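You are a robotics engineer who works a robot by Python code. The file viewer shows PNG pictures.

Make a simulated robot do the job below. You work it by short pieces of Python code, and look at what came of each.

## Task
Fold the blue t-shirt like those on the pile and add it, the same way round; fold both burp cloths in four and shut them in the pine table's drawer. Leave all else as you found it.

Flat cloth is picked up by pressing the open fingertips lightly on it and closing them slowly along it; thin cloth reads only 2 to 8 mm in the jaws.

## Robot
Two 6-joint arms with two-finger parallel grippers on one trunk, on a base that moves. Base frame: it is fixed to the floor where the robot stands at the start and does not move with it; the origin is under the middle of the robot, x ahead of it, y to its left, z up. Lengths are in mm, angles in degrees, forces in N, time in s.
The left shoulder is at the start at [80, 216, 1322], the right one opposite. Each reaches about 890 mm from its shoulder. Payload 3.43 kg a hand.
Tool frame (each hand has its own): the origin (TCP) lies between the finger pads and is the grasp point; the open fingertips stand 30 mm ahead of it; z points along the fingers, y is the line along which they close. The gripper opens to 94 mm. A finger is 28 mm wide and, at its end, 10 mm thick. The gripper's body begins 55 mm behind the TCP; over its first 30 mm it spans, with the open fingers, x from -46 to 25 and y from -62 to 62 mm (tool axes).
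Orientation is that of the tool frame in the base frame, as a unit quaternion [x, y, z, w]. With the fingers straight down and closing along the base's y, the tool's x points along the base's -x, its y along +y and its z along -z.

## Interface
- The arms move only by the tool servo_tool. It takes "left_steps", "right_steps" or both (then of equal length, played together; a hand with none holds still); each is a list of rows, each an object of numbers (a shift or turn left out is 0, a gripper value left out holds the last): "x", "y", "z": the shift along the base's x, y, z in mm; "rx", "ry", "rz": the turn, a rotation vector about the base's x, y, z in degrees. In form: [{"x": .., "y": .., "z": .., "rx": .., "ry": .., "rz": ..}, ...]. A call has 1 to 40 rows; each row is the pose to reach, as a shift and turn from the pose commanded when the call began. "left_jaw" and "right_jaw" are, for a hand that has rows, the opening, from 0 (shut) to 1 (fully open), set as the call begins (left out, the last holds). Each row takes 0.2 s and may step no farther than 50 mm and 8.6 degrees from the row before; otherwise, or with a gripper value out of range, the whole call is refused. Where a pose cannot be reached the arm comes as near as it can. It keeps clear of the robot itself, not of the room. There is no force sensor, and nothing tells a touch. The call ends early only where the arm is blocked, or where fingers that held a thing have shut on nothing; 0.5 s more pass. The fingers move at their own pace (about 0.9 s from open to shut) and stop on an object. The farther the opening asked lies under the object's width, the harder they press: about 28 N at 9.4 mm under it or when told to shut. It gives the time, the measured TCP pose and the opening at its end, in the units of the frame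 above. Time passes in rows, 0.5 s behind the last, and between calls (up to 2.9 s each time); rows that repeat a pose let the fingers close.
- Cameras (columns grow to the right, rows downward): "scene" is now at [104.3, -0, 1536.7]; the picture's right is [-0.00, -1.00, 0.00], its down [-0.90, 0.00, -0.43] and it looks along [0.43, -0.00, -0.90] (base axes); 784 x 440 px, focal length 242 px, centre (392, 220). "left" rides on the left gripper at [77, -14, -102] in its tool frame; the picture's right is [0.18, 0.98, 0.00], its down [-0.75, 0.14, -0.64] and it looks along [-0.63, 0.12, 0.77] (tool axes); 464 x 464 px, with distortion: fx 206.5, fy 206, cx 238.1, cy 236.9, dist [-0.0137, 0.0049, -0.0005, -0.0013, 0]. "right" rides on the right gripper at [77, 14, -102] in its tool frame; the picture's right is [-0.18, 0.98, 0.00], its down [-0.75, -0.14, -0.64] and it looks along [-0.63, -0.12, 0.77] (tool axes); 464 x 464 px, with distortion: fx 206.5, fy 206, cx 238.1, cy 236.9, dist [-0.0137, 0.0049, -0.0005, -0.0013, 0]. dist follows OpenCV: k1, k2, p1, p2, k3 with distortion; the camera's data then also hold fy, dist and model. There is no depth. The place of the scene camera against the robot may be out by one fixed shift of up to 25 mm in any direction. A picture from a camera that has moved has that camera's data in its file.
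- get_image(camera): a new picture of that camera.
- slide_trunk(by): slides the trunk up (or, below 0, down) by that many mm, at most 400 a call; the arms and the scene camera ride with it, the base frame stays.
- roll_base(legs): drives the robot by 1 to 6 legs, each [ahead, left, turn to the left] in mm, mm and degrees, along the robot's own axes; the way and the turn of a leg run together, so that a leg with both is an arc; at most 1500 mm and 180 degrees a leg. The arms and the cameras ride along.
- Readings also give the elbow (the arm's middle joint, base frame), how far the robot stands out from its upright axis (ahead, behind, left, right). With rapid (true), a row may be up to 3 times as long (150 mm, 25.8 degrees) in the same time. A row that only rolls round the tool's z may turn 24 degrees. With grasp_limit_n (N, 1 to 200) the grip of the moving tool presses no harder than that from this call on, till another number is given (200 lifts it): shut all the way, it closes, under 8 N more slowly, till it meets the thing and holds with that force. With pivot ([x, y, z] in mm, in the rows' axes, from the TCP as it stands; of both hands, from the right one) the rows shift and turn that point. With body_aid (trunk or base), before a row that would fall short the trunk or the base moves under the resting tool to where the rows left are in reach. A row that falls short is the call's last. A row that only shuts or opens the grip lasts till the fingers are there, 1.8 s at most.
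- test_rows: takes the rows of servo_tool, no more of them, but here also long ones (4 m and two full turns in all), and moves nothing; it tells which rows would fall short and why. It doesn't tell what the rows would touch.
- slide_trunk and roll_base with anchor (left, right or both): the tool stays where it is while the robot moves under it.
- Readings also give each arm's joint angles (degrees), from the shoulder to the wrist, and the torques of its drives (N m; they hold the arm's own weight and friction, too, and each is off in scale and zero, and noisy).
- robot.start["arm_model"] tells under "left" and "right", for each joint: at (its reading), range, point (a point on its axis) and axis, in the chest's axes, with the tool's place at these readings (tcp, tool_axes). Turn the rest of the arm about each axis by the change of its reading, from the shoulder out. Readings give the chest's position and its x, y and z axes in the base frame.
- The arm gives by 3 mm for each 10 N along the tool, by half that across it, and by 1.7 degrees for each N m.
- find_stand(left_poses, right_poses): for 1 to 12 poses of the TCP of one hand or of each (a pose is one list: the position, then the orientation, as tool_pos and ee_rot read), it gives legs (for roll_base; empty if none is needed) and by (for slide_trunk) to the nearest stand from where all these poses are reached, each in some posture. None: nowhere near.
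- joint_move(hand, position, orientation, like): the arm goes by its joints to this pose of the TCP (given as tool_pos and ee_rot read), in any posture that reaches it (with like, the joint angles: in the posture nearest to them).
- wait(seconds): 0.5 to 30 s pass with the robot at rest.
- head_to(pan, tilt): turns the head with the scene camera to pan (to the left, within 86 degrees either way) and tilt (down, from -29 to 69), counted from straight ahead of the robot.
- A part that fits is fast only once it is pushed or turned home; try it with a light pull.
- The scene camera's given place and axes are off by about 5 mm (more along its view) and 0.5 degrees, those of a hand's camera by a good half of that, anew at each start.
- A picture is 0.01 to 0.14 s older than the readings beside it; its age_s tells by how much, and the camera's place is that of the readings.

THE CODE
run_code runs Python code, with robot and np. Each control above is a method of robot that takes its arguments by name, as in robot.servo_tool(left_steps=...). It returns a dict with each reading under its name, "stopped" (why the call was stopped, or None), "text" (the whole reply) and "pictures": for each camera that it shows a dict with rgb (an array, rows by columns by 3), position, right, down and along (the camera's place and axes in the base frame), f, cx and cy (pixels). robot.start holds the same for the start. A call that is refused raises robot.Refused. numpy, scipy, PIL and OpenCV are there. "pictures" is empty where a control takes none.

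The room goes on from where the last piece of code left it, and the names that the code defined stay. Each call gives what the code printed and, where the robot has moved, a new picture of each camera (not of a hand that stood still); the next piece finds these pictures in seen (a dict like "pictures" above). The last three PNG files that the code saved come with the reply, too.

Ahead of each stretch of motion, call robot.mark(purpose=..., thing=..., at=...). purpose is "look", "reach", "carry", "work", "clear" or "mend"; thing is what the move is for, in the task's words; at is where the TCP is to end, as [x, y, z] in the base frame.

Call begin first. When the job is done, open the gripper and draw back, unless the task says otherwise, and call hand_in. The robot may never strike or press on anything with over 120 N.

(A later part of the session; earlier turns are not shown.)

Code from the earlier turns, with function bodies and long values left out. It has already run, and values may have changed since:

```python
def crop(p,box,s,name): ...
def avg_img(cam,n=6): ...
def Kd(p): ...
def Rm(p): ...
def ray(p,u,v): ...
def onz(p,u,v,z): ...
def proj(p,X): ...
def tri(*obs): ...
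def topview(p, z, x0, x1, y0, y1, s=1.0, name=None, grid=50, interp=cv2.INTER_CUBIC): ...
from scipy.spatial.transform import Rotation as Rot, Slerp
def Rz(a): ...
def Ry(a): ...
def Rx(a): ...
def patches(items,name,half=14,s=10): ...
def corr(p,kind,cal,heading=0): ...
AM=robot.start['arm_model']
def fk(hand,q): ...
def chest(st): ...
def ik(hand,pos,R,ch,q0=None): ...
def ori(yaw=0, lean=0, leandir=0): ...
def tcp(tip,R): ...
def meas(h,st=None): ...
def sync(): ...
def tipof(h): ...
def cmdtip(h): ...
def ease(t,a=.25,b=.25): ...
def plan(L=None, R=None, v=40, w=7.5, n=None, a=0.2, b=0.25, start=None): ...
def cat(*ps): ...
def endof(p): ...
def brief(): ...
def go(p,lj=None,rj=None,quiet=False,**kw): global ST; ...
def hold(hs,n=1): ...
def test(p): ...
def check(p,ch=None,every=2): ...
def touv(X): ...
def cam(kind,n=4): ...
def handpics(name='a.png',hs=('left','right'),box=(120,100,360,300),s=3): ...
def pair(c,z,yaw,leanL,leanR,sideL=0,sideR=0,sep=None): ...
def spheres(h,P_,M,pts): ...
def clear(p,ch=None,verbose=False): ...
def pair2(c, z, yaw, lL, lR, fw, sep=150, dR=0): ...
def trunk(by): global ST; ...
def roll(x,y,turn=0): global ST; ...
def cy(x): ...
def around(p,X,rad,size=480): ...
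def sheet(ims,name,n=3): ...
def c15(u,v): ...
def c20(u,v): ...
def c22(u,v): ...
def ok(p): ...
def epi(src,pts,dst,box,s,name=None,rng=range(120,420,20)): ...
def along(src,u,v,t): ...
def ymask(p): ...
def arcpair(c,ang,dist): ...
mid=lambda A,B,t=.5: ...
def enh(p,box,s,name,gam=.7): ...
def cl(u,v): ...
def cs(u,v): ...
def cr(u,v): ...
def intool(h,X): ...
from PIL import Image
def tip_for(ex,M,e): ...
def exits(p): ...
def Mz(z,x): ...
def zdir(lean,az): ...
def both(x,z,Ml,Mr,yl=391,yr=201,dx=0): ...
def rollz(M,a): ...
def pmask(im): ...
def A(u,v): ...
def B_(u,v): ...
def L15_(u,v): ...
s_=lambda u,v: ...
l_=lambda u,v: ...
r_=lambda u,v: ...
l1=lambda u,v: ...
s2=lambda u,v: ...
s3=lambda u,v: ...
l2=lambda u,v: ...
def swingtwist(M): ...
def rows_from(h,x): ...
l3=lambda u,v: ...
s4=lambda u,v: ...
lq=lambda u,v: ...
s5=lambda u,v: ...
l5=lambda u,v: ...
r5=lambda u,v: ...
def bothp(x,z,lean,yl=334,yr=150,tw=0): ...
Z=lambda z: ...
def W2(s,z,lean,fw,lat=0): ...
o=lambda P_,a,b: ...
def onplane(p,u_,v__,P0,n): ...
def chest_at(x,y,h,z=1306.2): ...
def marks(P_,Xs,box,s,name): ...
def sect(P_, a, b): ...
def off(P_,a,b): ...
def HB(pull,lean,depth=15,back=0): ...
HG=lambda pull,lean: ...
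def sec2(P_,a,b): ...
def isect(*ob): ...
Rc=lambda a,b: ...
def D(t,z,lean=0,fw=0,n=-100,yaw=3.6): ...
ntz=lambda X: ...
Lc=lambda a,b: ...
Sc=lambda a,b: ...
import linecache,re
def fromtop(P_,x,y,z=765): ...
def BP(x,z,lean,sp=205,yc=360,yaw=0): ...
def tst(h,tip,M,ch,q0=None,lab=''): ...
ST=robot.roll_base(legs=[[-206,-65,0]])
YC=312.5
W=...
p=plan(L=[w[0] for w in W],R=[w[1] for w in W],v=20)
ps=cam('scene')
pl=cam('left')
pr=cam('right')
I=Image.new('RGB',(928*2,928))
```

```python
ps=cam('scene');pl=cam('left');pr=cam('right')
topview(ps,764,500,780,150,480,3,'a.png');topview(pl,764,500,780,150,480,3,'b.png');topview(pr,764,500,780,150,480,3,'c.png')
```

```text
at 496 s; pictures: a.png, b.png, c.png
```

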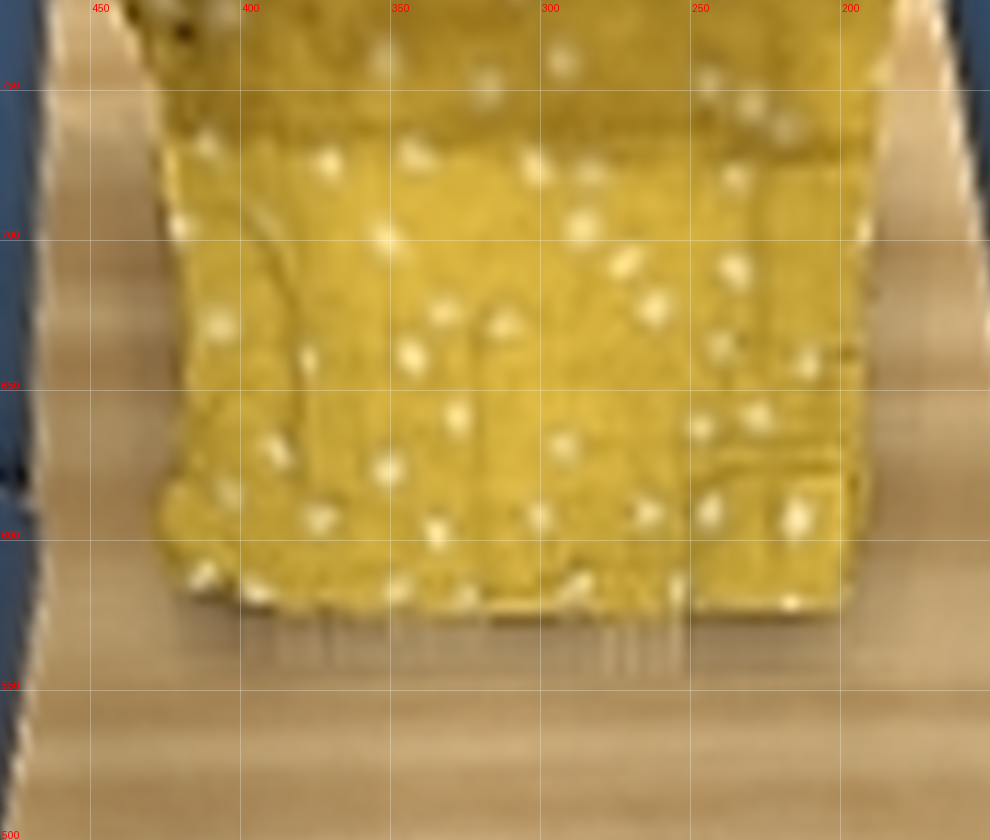

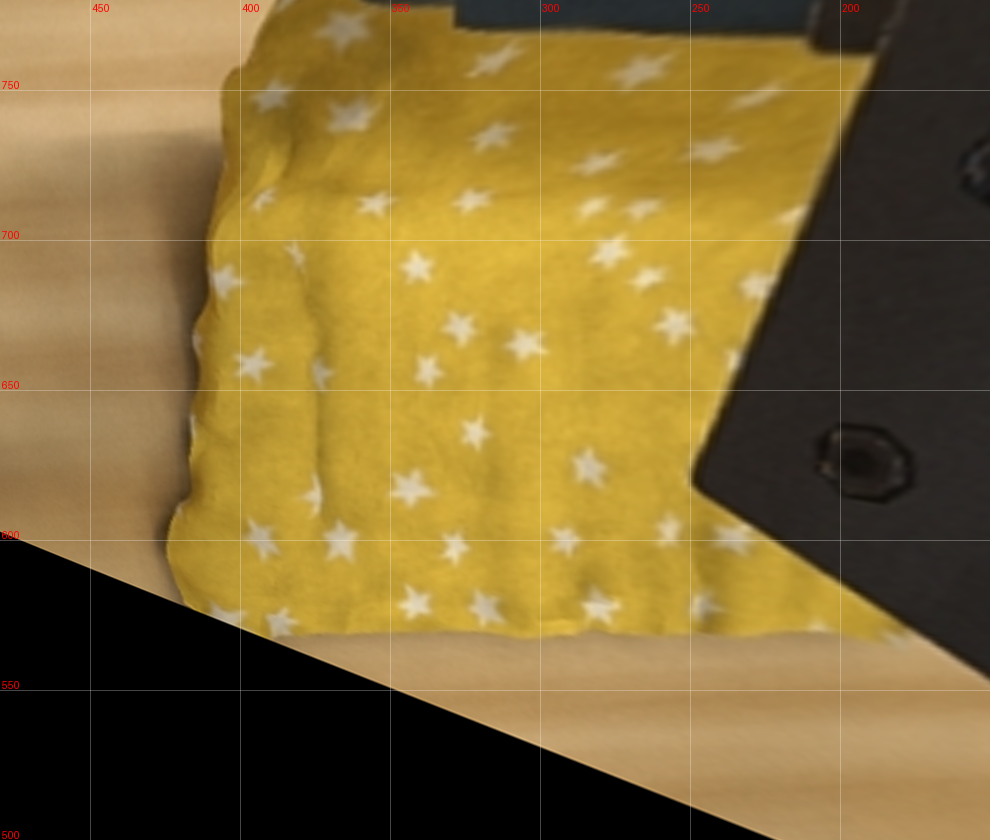

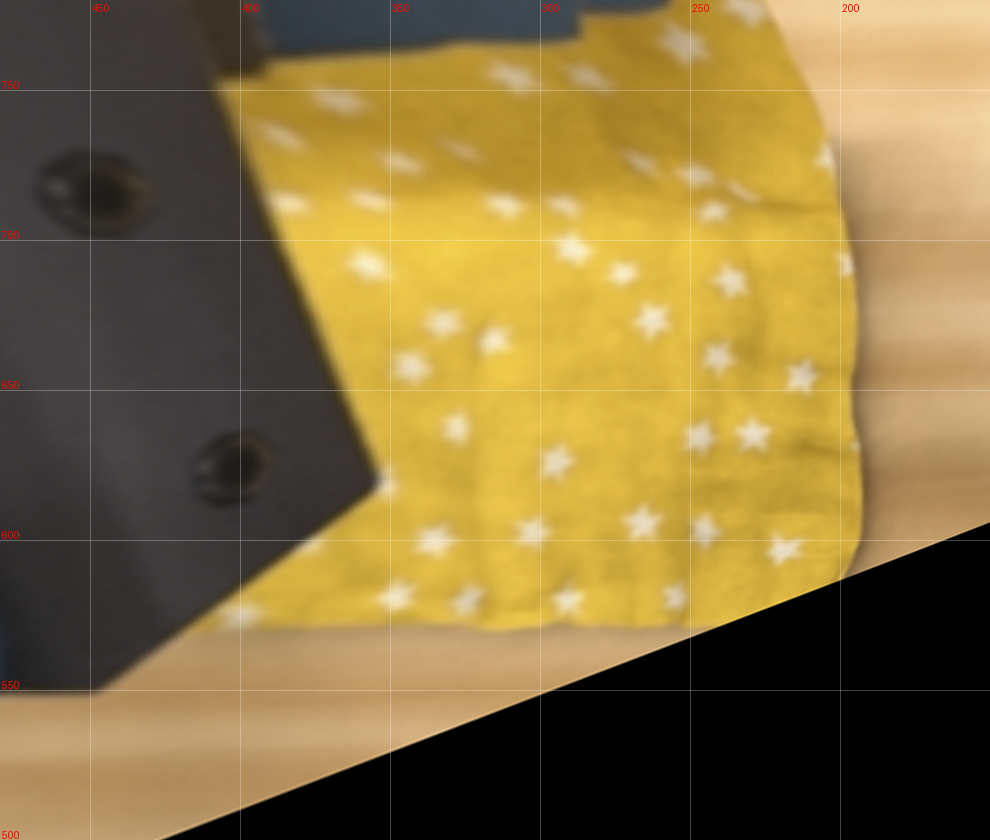

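```python
import linecache
ks=sorted(int(k[4:]) for k in linecache.cache if k.startswith('code') and k[4:].isdigit())
print(ks[0],ks[-1])
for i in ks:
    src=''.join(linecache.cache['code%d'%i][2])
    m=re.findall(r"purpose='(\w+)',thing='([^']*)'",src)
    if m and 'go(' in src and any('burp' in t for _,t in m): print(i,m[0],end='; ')
```

```text
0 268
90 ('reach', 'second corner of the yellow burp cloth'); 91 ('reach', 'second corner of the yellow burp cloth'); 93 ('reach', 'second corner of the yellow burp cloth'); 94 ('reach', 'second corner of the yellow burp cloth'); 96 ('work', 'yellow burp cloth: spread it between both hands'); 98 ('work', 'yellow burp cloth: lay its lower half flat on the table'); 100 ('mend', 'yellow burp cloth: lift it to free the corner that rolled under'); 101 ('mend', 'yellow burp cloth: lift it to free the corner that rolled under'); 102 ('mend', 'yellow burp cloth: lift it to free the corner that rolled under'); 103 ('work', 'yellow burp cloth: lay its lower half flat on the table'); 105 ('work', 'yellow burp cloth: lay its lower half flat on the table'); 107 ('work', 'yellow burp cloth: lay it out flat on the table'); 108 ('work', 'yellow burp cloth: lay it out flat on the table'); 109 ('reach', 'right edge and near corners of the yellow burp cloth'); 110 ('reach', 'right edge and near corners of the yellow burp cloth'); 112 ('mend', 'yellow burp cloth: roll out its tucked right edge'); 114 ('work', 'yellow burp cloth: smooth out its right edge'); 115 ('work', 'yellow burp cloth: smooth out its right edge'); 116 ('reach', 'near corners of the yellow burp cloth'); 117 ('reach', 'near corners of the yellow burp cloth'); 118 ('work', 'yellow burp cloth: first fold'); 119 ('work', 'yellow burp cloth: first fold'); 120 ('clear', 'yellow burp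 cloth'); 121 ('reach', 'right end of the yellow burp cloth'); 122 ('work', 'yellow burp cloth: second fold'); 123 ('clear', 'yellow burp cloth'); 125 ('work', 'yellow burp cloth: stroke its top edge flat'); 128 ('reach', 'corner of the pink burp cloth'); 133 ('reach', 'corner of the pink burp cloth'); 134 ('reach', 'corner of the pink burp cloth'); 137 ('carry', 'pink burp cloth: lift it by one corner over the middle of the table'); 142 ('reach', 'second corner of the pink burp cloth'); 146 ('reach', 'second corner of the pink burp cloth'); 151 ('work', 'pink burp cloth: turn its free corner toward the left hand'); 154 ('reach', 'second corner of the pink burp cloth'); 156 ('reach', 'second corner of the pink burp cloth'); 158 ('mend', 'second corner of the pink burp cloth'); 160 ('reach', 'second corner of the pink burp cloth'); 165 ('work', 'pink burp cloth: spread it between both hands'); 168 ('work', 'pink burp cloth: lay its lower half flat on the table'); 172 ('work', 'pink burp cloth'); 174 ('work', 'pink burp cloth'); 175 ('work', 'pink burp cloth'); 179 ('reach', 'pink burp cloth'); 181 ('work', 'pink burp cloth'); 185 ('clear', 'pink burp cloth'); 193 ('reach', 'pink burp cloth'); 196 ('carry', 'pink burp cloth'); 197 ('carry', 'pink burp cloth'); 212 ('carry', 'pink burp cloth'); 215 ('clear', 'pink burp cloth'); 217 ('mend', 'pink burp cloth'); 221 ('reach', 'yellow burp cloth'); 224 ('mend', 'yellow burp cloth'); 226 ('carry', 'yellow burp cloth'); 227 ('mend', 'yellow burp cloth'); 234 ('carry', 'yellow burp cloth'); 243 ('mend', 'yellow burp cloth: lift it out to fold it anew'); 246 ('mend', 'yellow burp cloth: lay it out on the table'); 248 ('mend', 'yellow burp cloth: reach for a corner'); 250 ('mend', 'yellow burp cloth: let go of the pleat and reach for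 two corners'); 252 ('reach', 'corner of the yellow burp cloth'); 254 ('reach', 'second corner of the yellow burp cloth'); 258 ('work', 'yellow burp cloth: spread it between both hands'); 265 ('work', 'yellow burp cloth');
at 496 s; pictures: none, as the robot has not moved
```

```python
YC=311.5
W=[BP(708,881,22,210,312),BP(670,865,22,210,YC),BP(635,837,19,210,YC),BP(610,802,13,210,YC),BP(600,774,7,210,YC)]
p=plan(L=[w[0] for w in W],R=[w[1] for w in W],v=20,a=.2,b=.35)
print(len(p['left']));clear(p);assert ok(p)
robot.mark(purpose='work',thing='yellow burp cloth: first fold',at=[float(v) for v in p['left'][-1][0]])
go(p)
ps=cam('scene');pl=cam('left');pr=cam('right')
topview(ps,766,500,780,150,480,3,'a.png')
I=Image.new('RGB',(928*2,928))
I.paste(Image.fromarray(pl['rgb']).resize((928,928),Image.BICUBIC),(0,0));I.paste(Image.fromarray(pr['rgb']).resize((928,928),Image.BICUBIC),(928,0));I.save('b.png')
```

```text
14
arm gap [105, 106, 105, 106, 106, 106, 106, 106, 106, 106, 106, 106, 106, 106]
over table [181, 179, 175, 169, 161, 153, 142, 131, 120, 108, 98, 91, 87, 85]
t 499.5 stopped None chest [3.6, 286.6, 1306.2]
  left tip [600.9 416.5 773.6] cmd [600.  416.5 774. ] w 2.3 q [-4.9, 20.3, 0.0, 81.4, -1.2, -94.9, -80.7] tq [0.66, 15.16, 0.26, 5.95, -0.01, 0.12, 0.0] elbow [258.0, 469.0, 979.0]
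  right tip [600.5 206.9 774. ] cmd [600.  206.5 774. ] w 2.7 q [-20.4, 28.6, 0.0, 68.3, -2.2, -90.2, -74.4] tq [-0.14, 17.71, 0.03, 7.34, -0.08, 0.02, 0.0] elbow [264.0, 121.0, 1006.0]
at 500 s; pictures: scene, right, left, a.png, b.png
```

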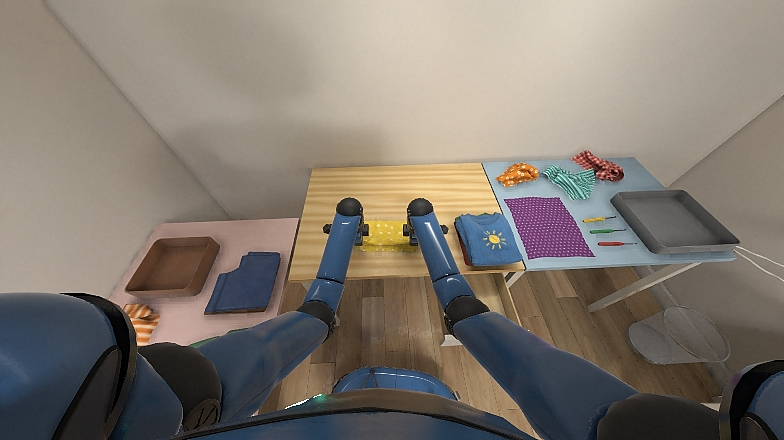

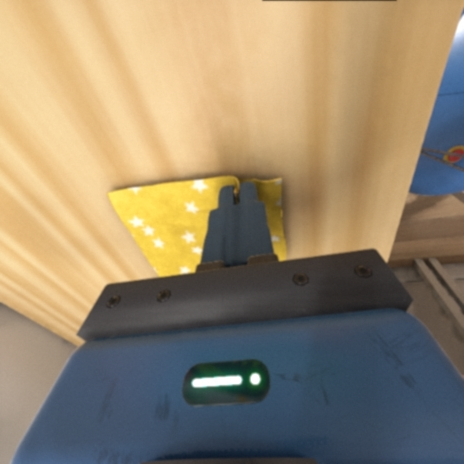

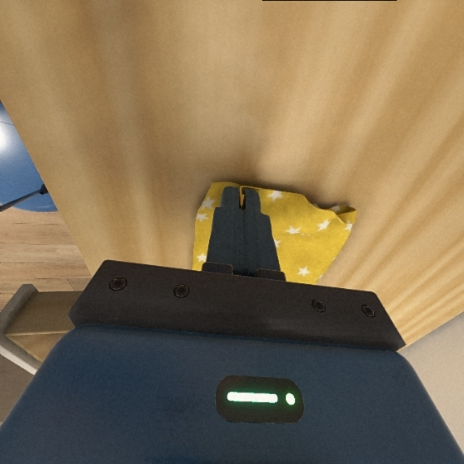

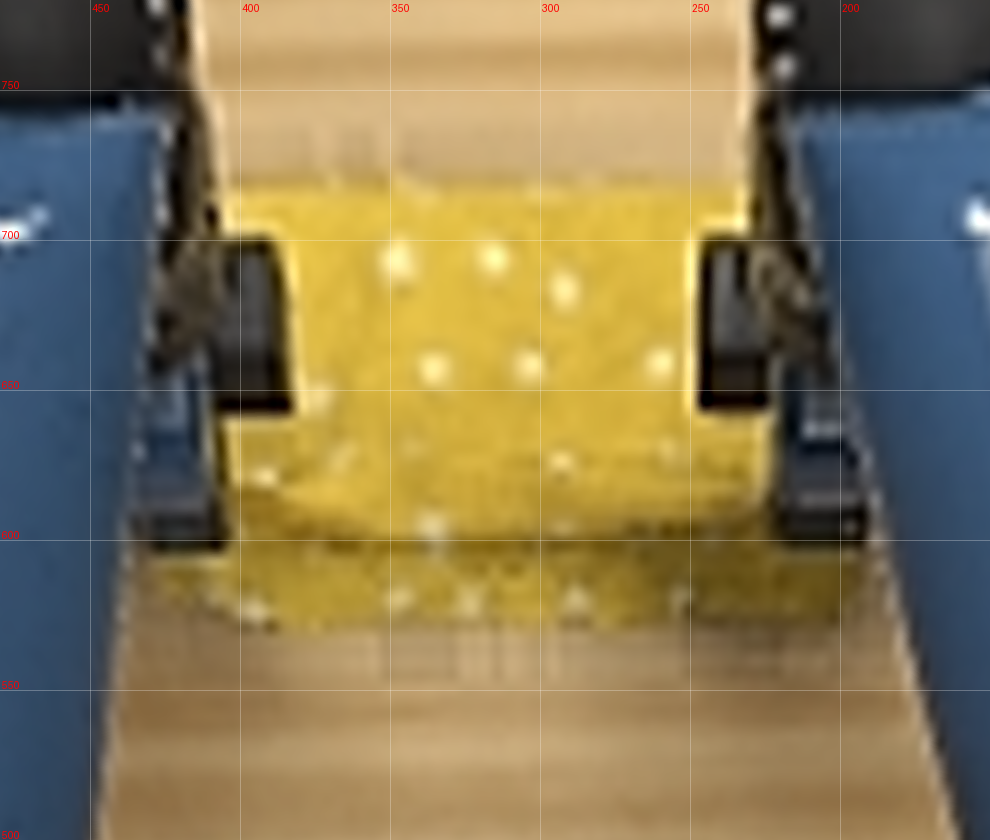

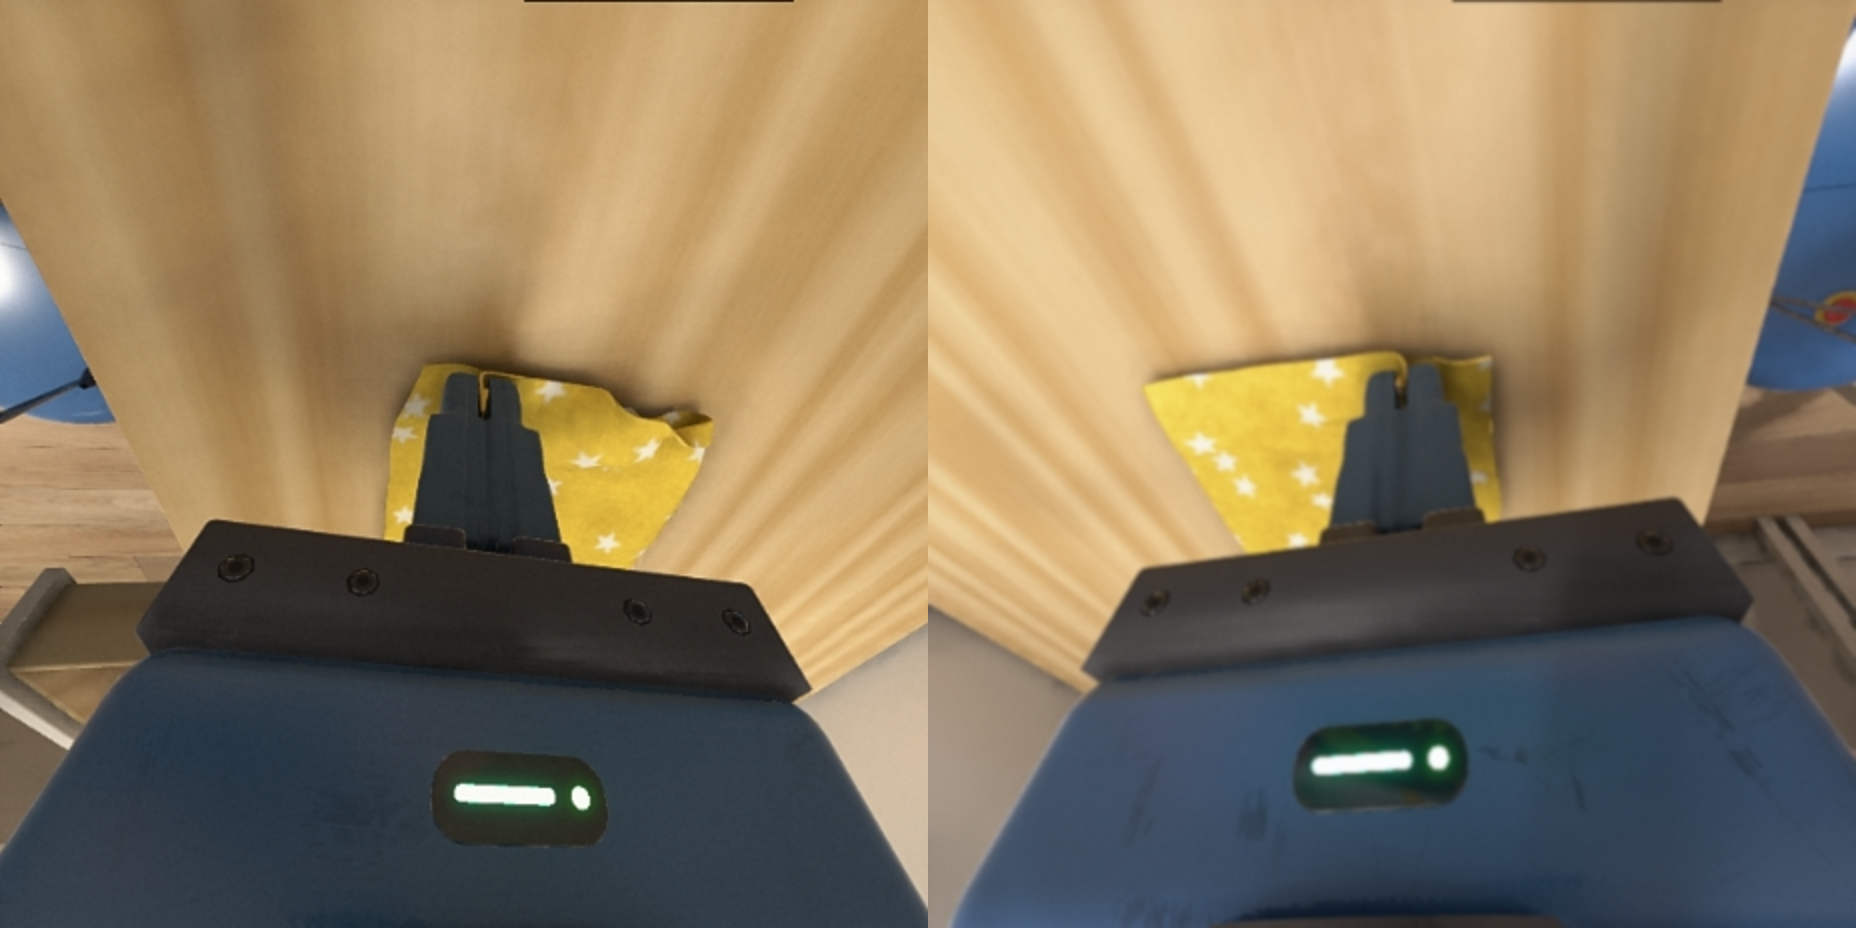

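```python
pl=cam('left');pr=cam('right')
topview(pl,765,540,750,330,470,5,'a.png',grid=20);topview(pr,765,540,750,160,300,5,'b.png',grid=20)
I=Image.new('RGB',(1800,700))
I.paste(Image.fromarray(pl['rgb']).crop((185,160,365,300)).resize((900,700),Image.BICUBIC),(0,0));I.paste(Image.fromarray(pr['rgb']).crop((105,160,285,300)).resize((900,700),Image.BICUBIC),(900,0));I.save('c.png')
```

```text
at 500 s; pictures: a.png, b.png, c.png
```

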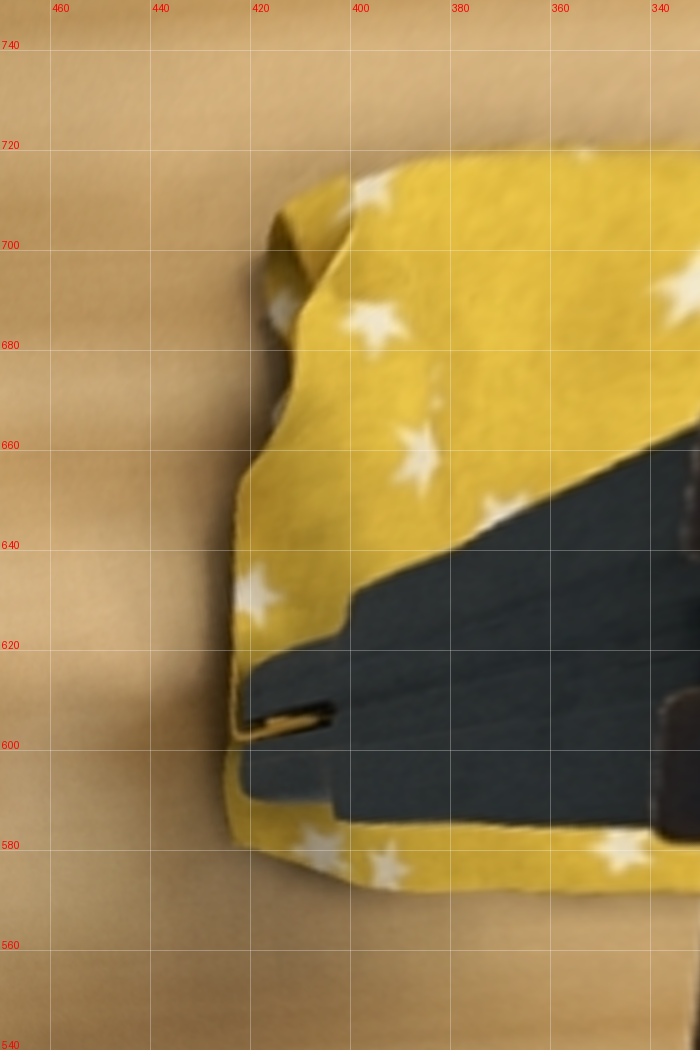

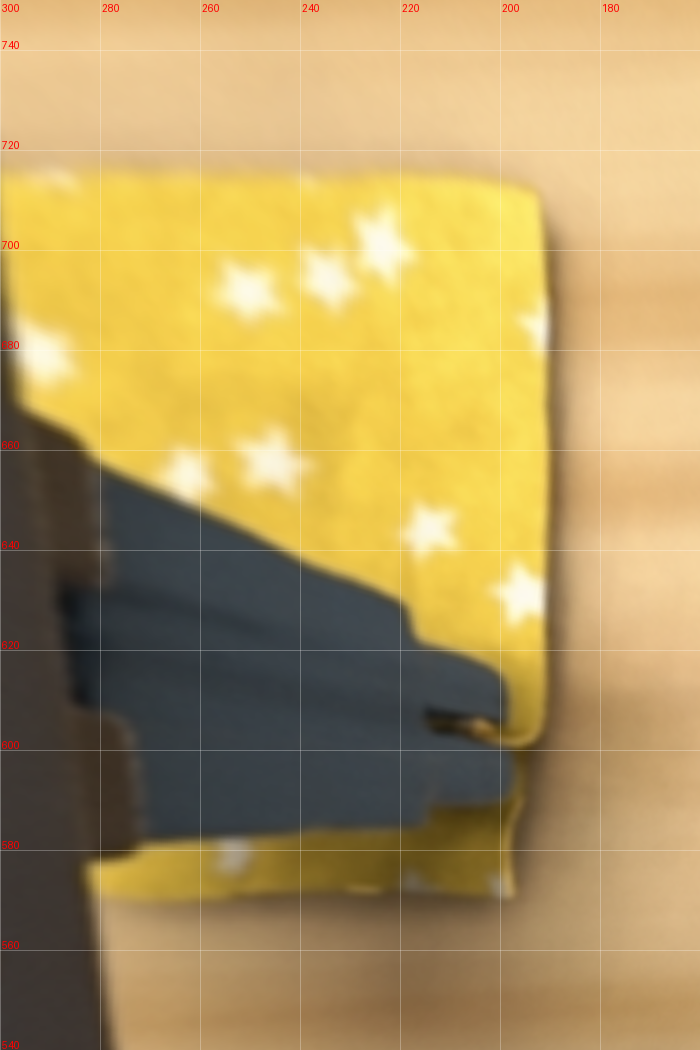

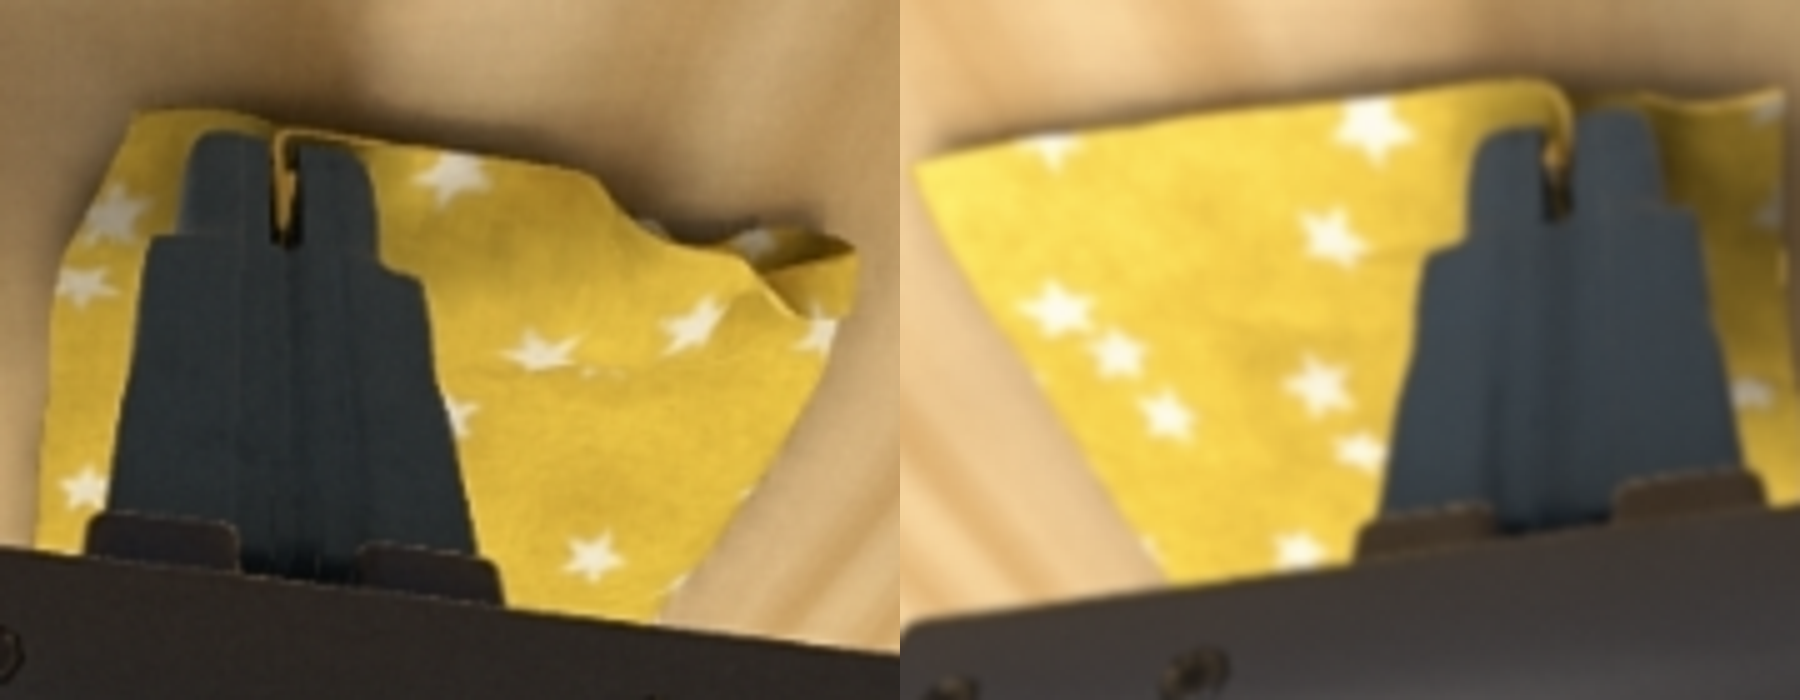

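```python
W=[BP(592,771.5,3,210,YC),BP(568,769.5,1,210,YC)]
p1=plan(L=[w[0] for w in W],R=[w[1] for w in W],v=10,a=.25,b=.25)
ML10=ori(0,4,90)
def mid(A,B,t): return Slerp([0,1],Rot.from_matrix([A,B]))(t).as_matrix()
ML0=ori(-90,1,0)
p2=plan(L=[((564,416,792),ori(-90,3,0)),((590,380,838),Ry(-6)@ori(-62,0,0)),((625,290,852),Ry(-5)@ori(-25,0,0)),((643,206,850),ML10)],
        R=[((564,205,792),ori(90,4,0)),((505,195,838),ori(90,20,0)),((430,190,862),ori(90,38,2)),((385,190,868),ori(90,52,3.6))],v=36,w=8,a=.2,b=.3,start=endof(p1))
pp=cat(hold(['left','right'],1),p1,p2)
print(len(pp['left']));clear(pp);check(pp,every=4);print(ok(pp))
```

```text
22
arm gap [106, 106, 106, 106, 106, 106, 106, 106, 107, 98, 84, 80, 88, 103, 104, 97, 87, 86, 93, 103, 111, 114]
over table [85, 86, 86, 86, 86, 86, 92, 106, 117, 127, 139, 151, 157, 161, 165, 167, 167, 167, 166, 165, 164, 164]
left 0 [596. 416. 804.] q [ -5.  20.   0.  82.  -1. -95. -81.] err 0.0 elbow [257. 469. 979.]
left 4 [571. 416. 800.] q [  -5.   19.    0.   83.   -0. -100.  -80.] err 0.0 elbow [252. 469. 976.]
left 8 [564. 413. 837.] q [  -6.   18.    0.   91.   -1. -105.  -74.] err 0.0 elbow [244. 469. 973.]
left 12 [597. 361. 874.] q [ -11.   25.    0.   87.   -2. -106.  -37.] err 0.0 elbow [279. 444. 993.]
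left 16 [627. 275. 882.] q [ -19.   36.    0.   70.   -3. -103.    3.] err 0.0 elbow [ 323.  398. 1034.]
left 20 [642. 207. 880.] q [-25.  50.   0.  44.  -4. -95.  28.] err 0.0 elbow [ 363.  349. 1101.]
left 21 [643. 204. 880.] q [-25.  51.   0.  42.  -4. -95.  29.] err 0.0 elbow [ 365.  346. 1105.]
right 0 [596. 206. 804.] q [-20.  28.   0.  68.  -2. -90. -75.] err 0.0 elbow [ 263.  121. 1005.]
right 4 [571. 206. 800.] q [-20.  28.   0.  70.  -0. -96. -74.] err 0.0 elbow [ 259.  120. 1002.]
right 8 [551. 203. 836.] q [ -21.   21.    0.   86.   -2. -100.  -74.] err 0.0 elbow [223. 113. 981.]
right 12 [472. 193. 874.] q [-26.   1.   0. 116.  -9. -94. -71.] err 0.0 elbow [108.  82. 945.]
right 16 [402. 189. 886.] q [-35. -17.   0. 131. -18. -77. -61.] err 0.0 elbow [  4.  29. 949.]
right 20 [363. 189. 887.] q [-44. -28.   0. 133. -31. -63. -47.] err 0.0 elbow [-41. -23. 970.]
right 21 [361. 189. 886.] q [-45. -29.   0. 133. -32. -62. -46.] err 0.0 elbow [-42. -26. 971.]
True
at 500 s; pictures: scene
```

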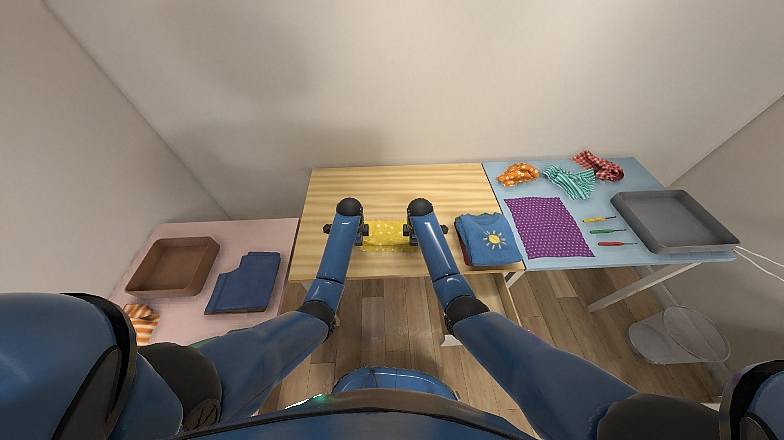

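```python
robot.mark(purpose='clear',thing='yellow burp cloth',at=[float(v) for v in p1['left'][-1][0]])
go(cat(hold(['left','right'],1),p1),lj=28,rj=28,quiet=True)
robot.mark(purpose='reach',thing='right end of the yellow burp cloth',at=[643,204,791])
go(p2,lj=46,rj=76)
ps=cam('scene');pl=cam('left');pr=cam('right')
topview(pl,766,530,760,150,470,3,'a.png',grid=20);topview(pr,766,530,760,150,470,3,'b.png',grid=20);topview(ps,766,530,760,150,470,3,'c.png',grid=20)
```

```text
t 505.3 stopped None chest [3.5, 286.5, 1306.2]
  left tip [643.4 206.3 849.7] cmd [643. 206. 850.] w 45.6 q [-24.7, 50.7, 0.0, 42.1, -3.5, -94.8, 29.1] tq [0.6, 21.12, 0.77, 6.12, -0.06, -0.16, -0.02] elbow [365.0, 346.0, 1106.0]
  right tip [385.3 189.9 868.4] cmd [385. 190. 868.] w 75.7 q [-44.7, -28.5, 0.0, 132.9, -31.9, -62.9, -46.0] tq [0.21, 1.1, 0.28, 7.71, -0.5, 0.59, -0.09] elbow [-42.0, -25.0, 970.0]
at 505 s; pictures: scene, right, left, a.png, b.png, c.png
```

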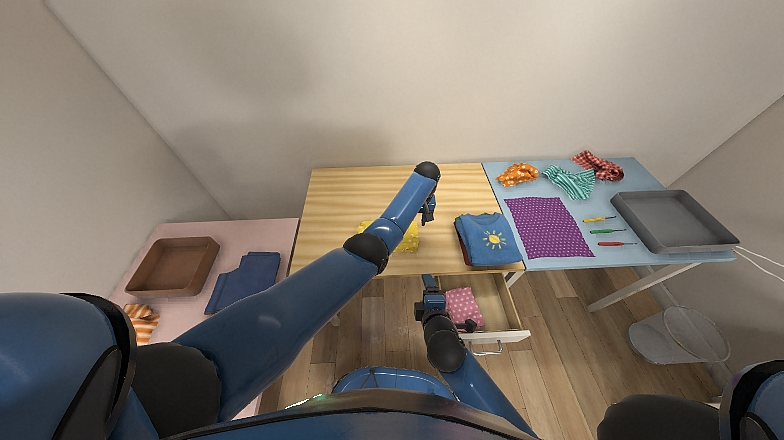

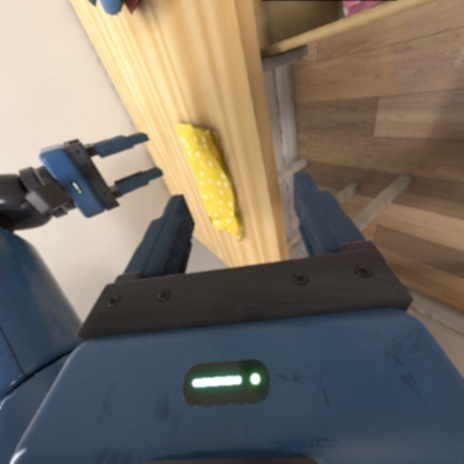

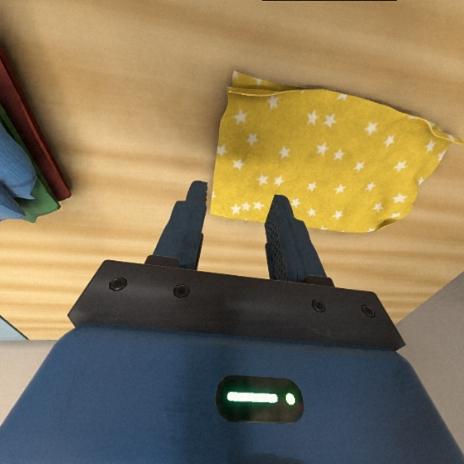

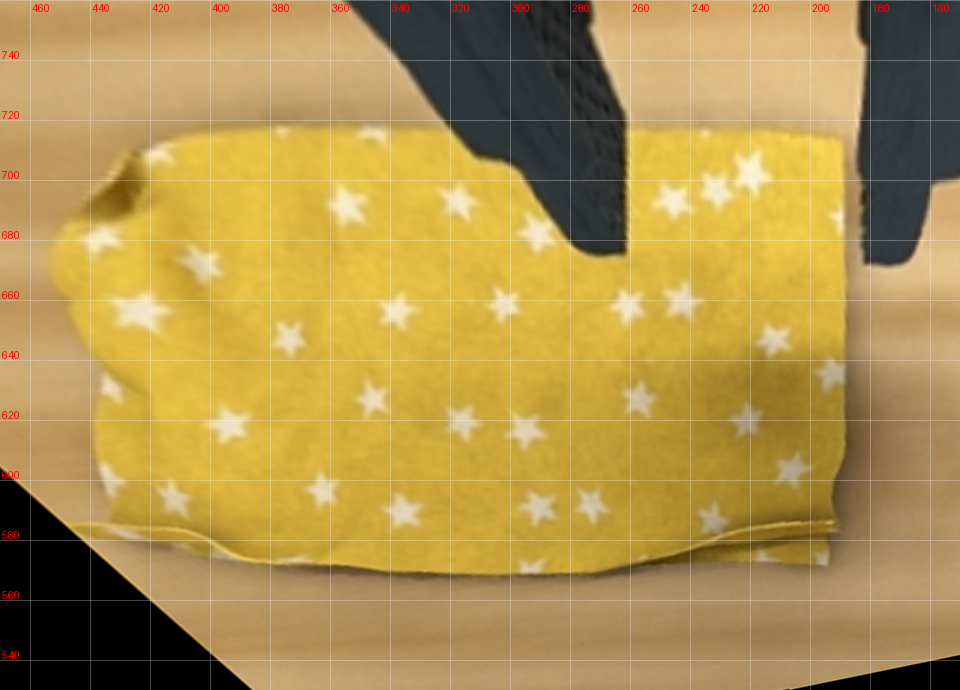

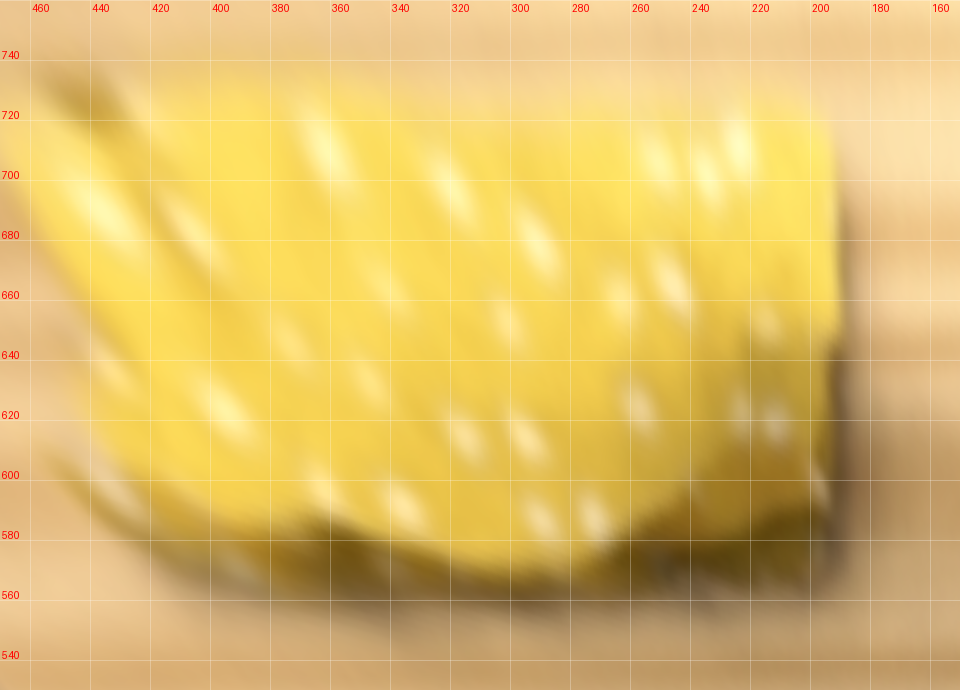

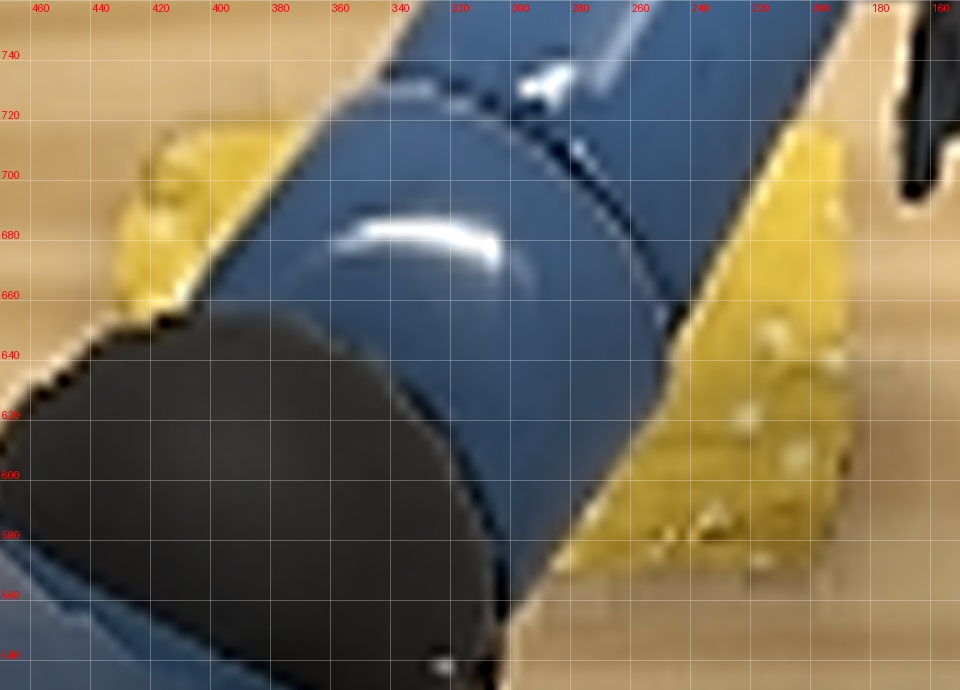

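```python
pl=cam('left');pr=cam('right');ps=cam('scene')
enh(pr,(160,110,260,250),8,'a.png',gam=1);enh(pl,(200,55,464,245),5,'b.png',gam=1)
print(pr['position'],pl['position'])
```

```text
[276.9 109.4 934.9] [567.6 181.5 979.7]
at 505 s; pictures: a.png, b.png
```

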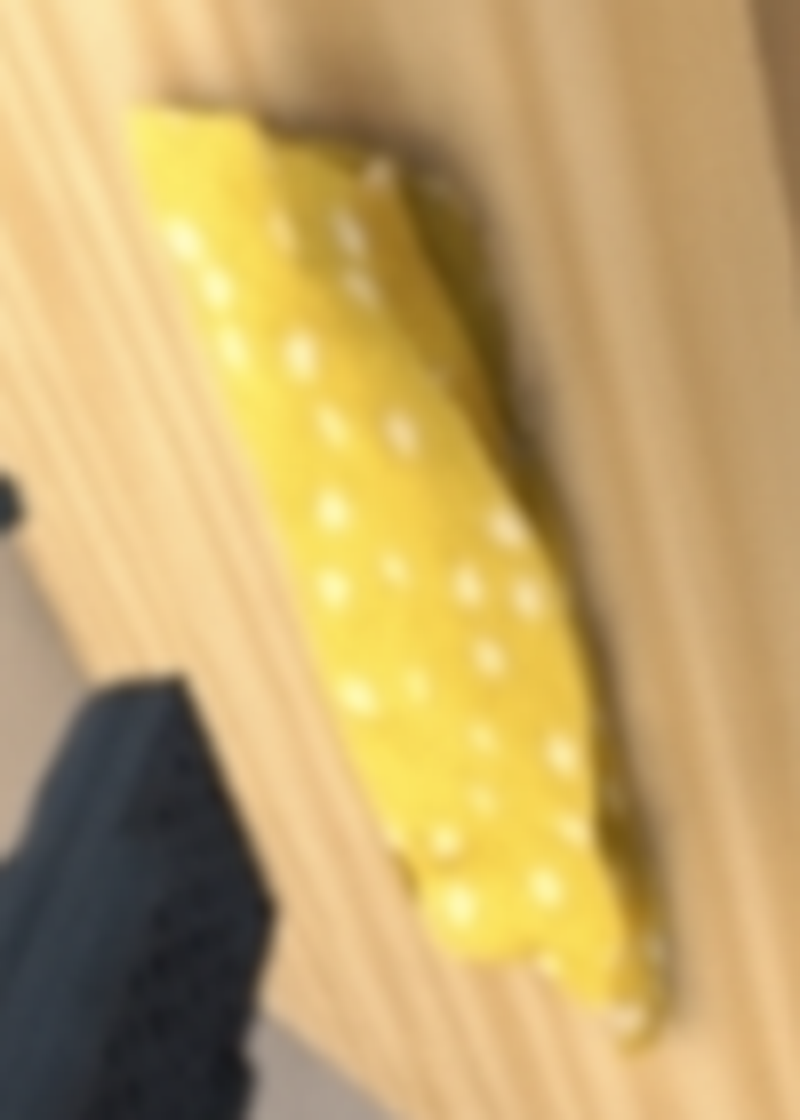

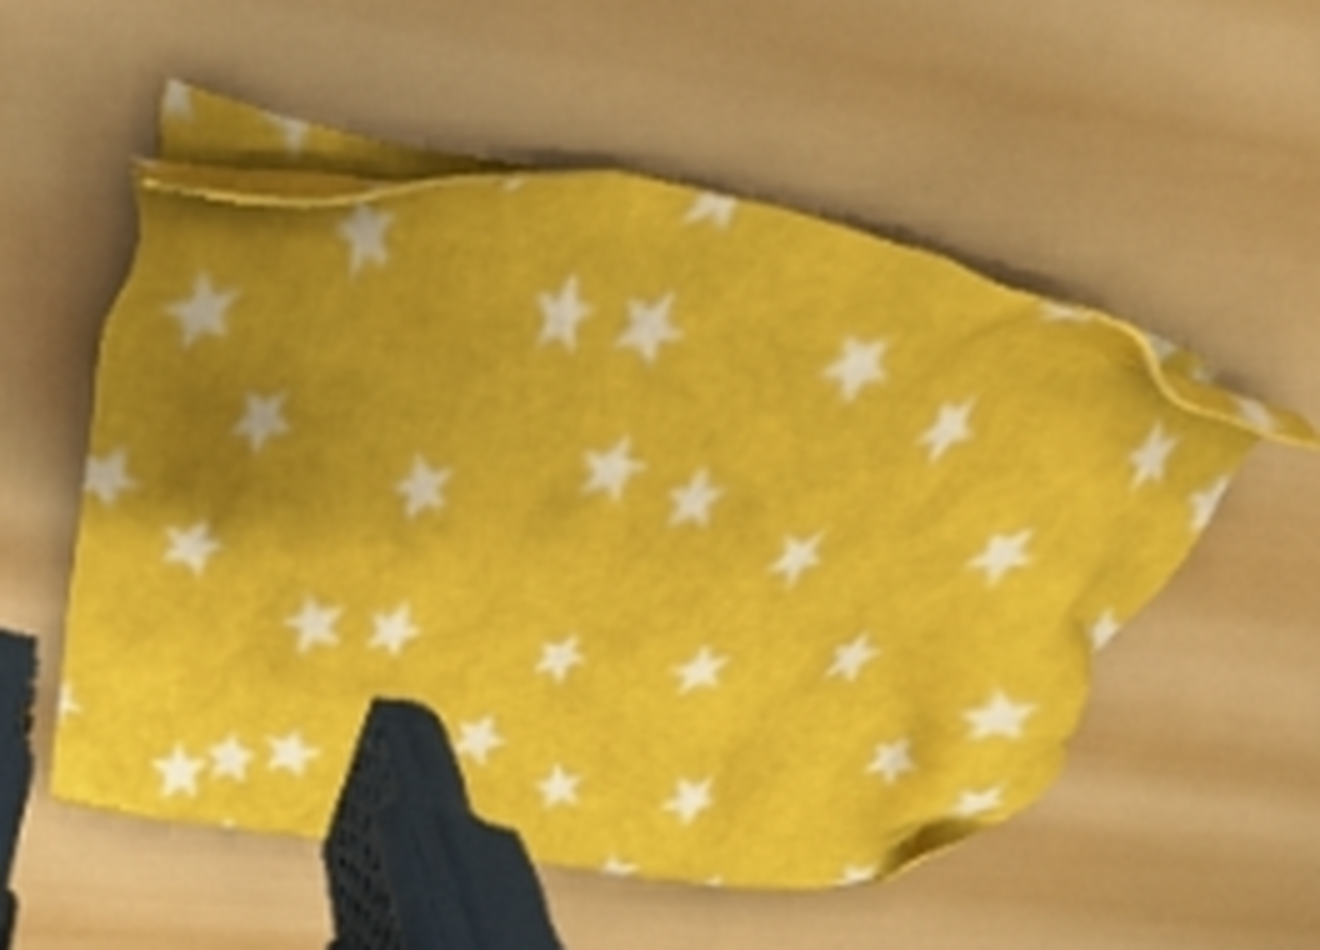

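```python
print('right flap',tri((pl,227.5,89),(pr,206.8,131)))
print('left flap',tri((pl,464,143.5),(pr,239,240)))
print('wave star',tri((pl,200+1000/5-.5,55+718/5-.5),(pr,160+458/8-.5,110+905/8-.5)))
print('star',tri((pl,200+1002/5-.5,55+555/5-.5),(pr,160+547/8-.5,110+887/8-.5)))
print('star3',tri((pl,200+178/5-.5,55+773/5-.5),(pr,160+183/8-.5,110+240/8-.5)))
print('star4',tri((pl,200+190/5-.5,55+547/5-.5),(pr,160+283/8-.5,110+232/8-.5)))
print('star5',tri((pl,200+422/5-.5,55+488/5-.5),(pr,160+400/8-.5,110+430/8-.5)))
print('star6',tri((pl,200+648/5-.5,55+327/5-.5),(pr,160+528/8-.5,110+598/8-.5)))
```

```text
right flap (array([583.9, 191.9, 773.5]), [0.8, 0.8])
left flap (array([584.8, 433.1, 774.3]), [3.5, 3.5])
wave star (array([649. , 403.6, 783.2]), [0.4, 0.4])
star (array([617.8, 390.9, 768.3]), [0.3, 0.3])
star3 (array([699.2, 219.2, 770.9]), [0.8, 0.8])
star4 (array([645.6, 212. , 768.5]), [0.7, 0.7])
star5 (array([627.2, 257.4, 764.5]), [0.1, 0.1])
star6 (array([590.9, 291.7, 763.4]), [0.2, 0.2])
at 505 s; pictures: none, as the robot has not moved
```

```python
robot.mark(purpose='reach',thing='right end of the yellow burp cloth',at=[644,205,791])
trunk(-66);brief()
g=np.array([644,207.5,761.0])
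p=plan(L=[(g,ML10)],v=9,a=.2,b=.45)
check(p);assert ok(p)
go(p,lj=46)
pl=cam('left');pr=cam('right')
enh(pl,(130,90,370,270),5,'a.png',gam=1);enh(pr,(100,60,300,260),5,'b.png',gam=1)
```

```text
t 506.7 stopped None chest [3.4, 286.5, 1240.5]
  left tip [643.7 206.2 784.6] cmd [643.7 206.2 784.6] w 45.6 q [-24.7, 50.7, 0.0, 42.2, -3.5, -94.9, 29.0] tq [0.87, 21.8, 0.28, 5.47, -0.08, -0.02, 0.08] elbow [365.0, 346.0, 1040.0]
  right tip [385.8 190.6 802.7] cmd [385.8 190.6 802.7] w 75.7 q [-44.8, -28.3, 0.0, 132.9, -31.9, -62.9, -46.0] tq [-0.03, 0.69, 0.09, 7.25, -0.66, 0.73, 0.02] elbow [-41.0, -25.0, 904.0]
left 0 [644. 204. 809.] q [-25.  51.   0.  41.  -4. -94.  29.] err 0.0 elbow [ 366.  346. 1041.]
left 2 [644. 205. 793.] q [-25.  52.   0.  37.  -3. -90.  29.] err 0.0 elbow [ 368.  345. 1044.]
left 3 [644. 205. 791.] q [-25.  52.   0.  36.  -3. -90.  29.] err 0.0 elbow [ 368.  345. 1045.]
t 507.7 stopped None chest [2.6, 286.7, 1240.6]
  left tip [643.6 207.5 762.2] cmd [644.  207.5 761. ] w 45.6 q [-24.6, 51.5, 0.0, 36.6, -3.4, -90.0, 29.1] tq [1.06, 20.74, 0.23, 5.34, 0.02, 0.04, -0.09] elbow [368.0, 346.0, 1044.0]
  right tip [385.4 190.7 802.7] cmd [385.8 190.6 802.7] w 75.7 q [-44.7, -28.3, 0.0, 132.8, -31.9, -62.9, -46.0] tq [-0.19, 0.61, 0.17, 7.14, -0.61, 0.69, 0.0] elbow [-41.0, -24.0, 904.0]
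at 508 s; pictures: scene, right, left, a.png, b.png
```

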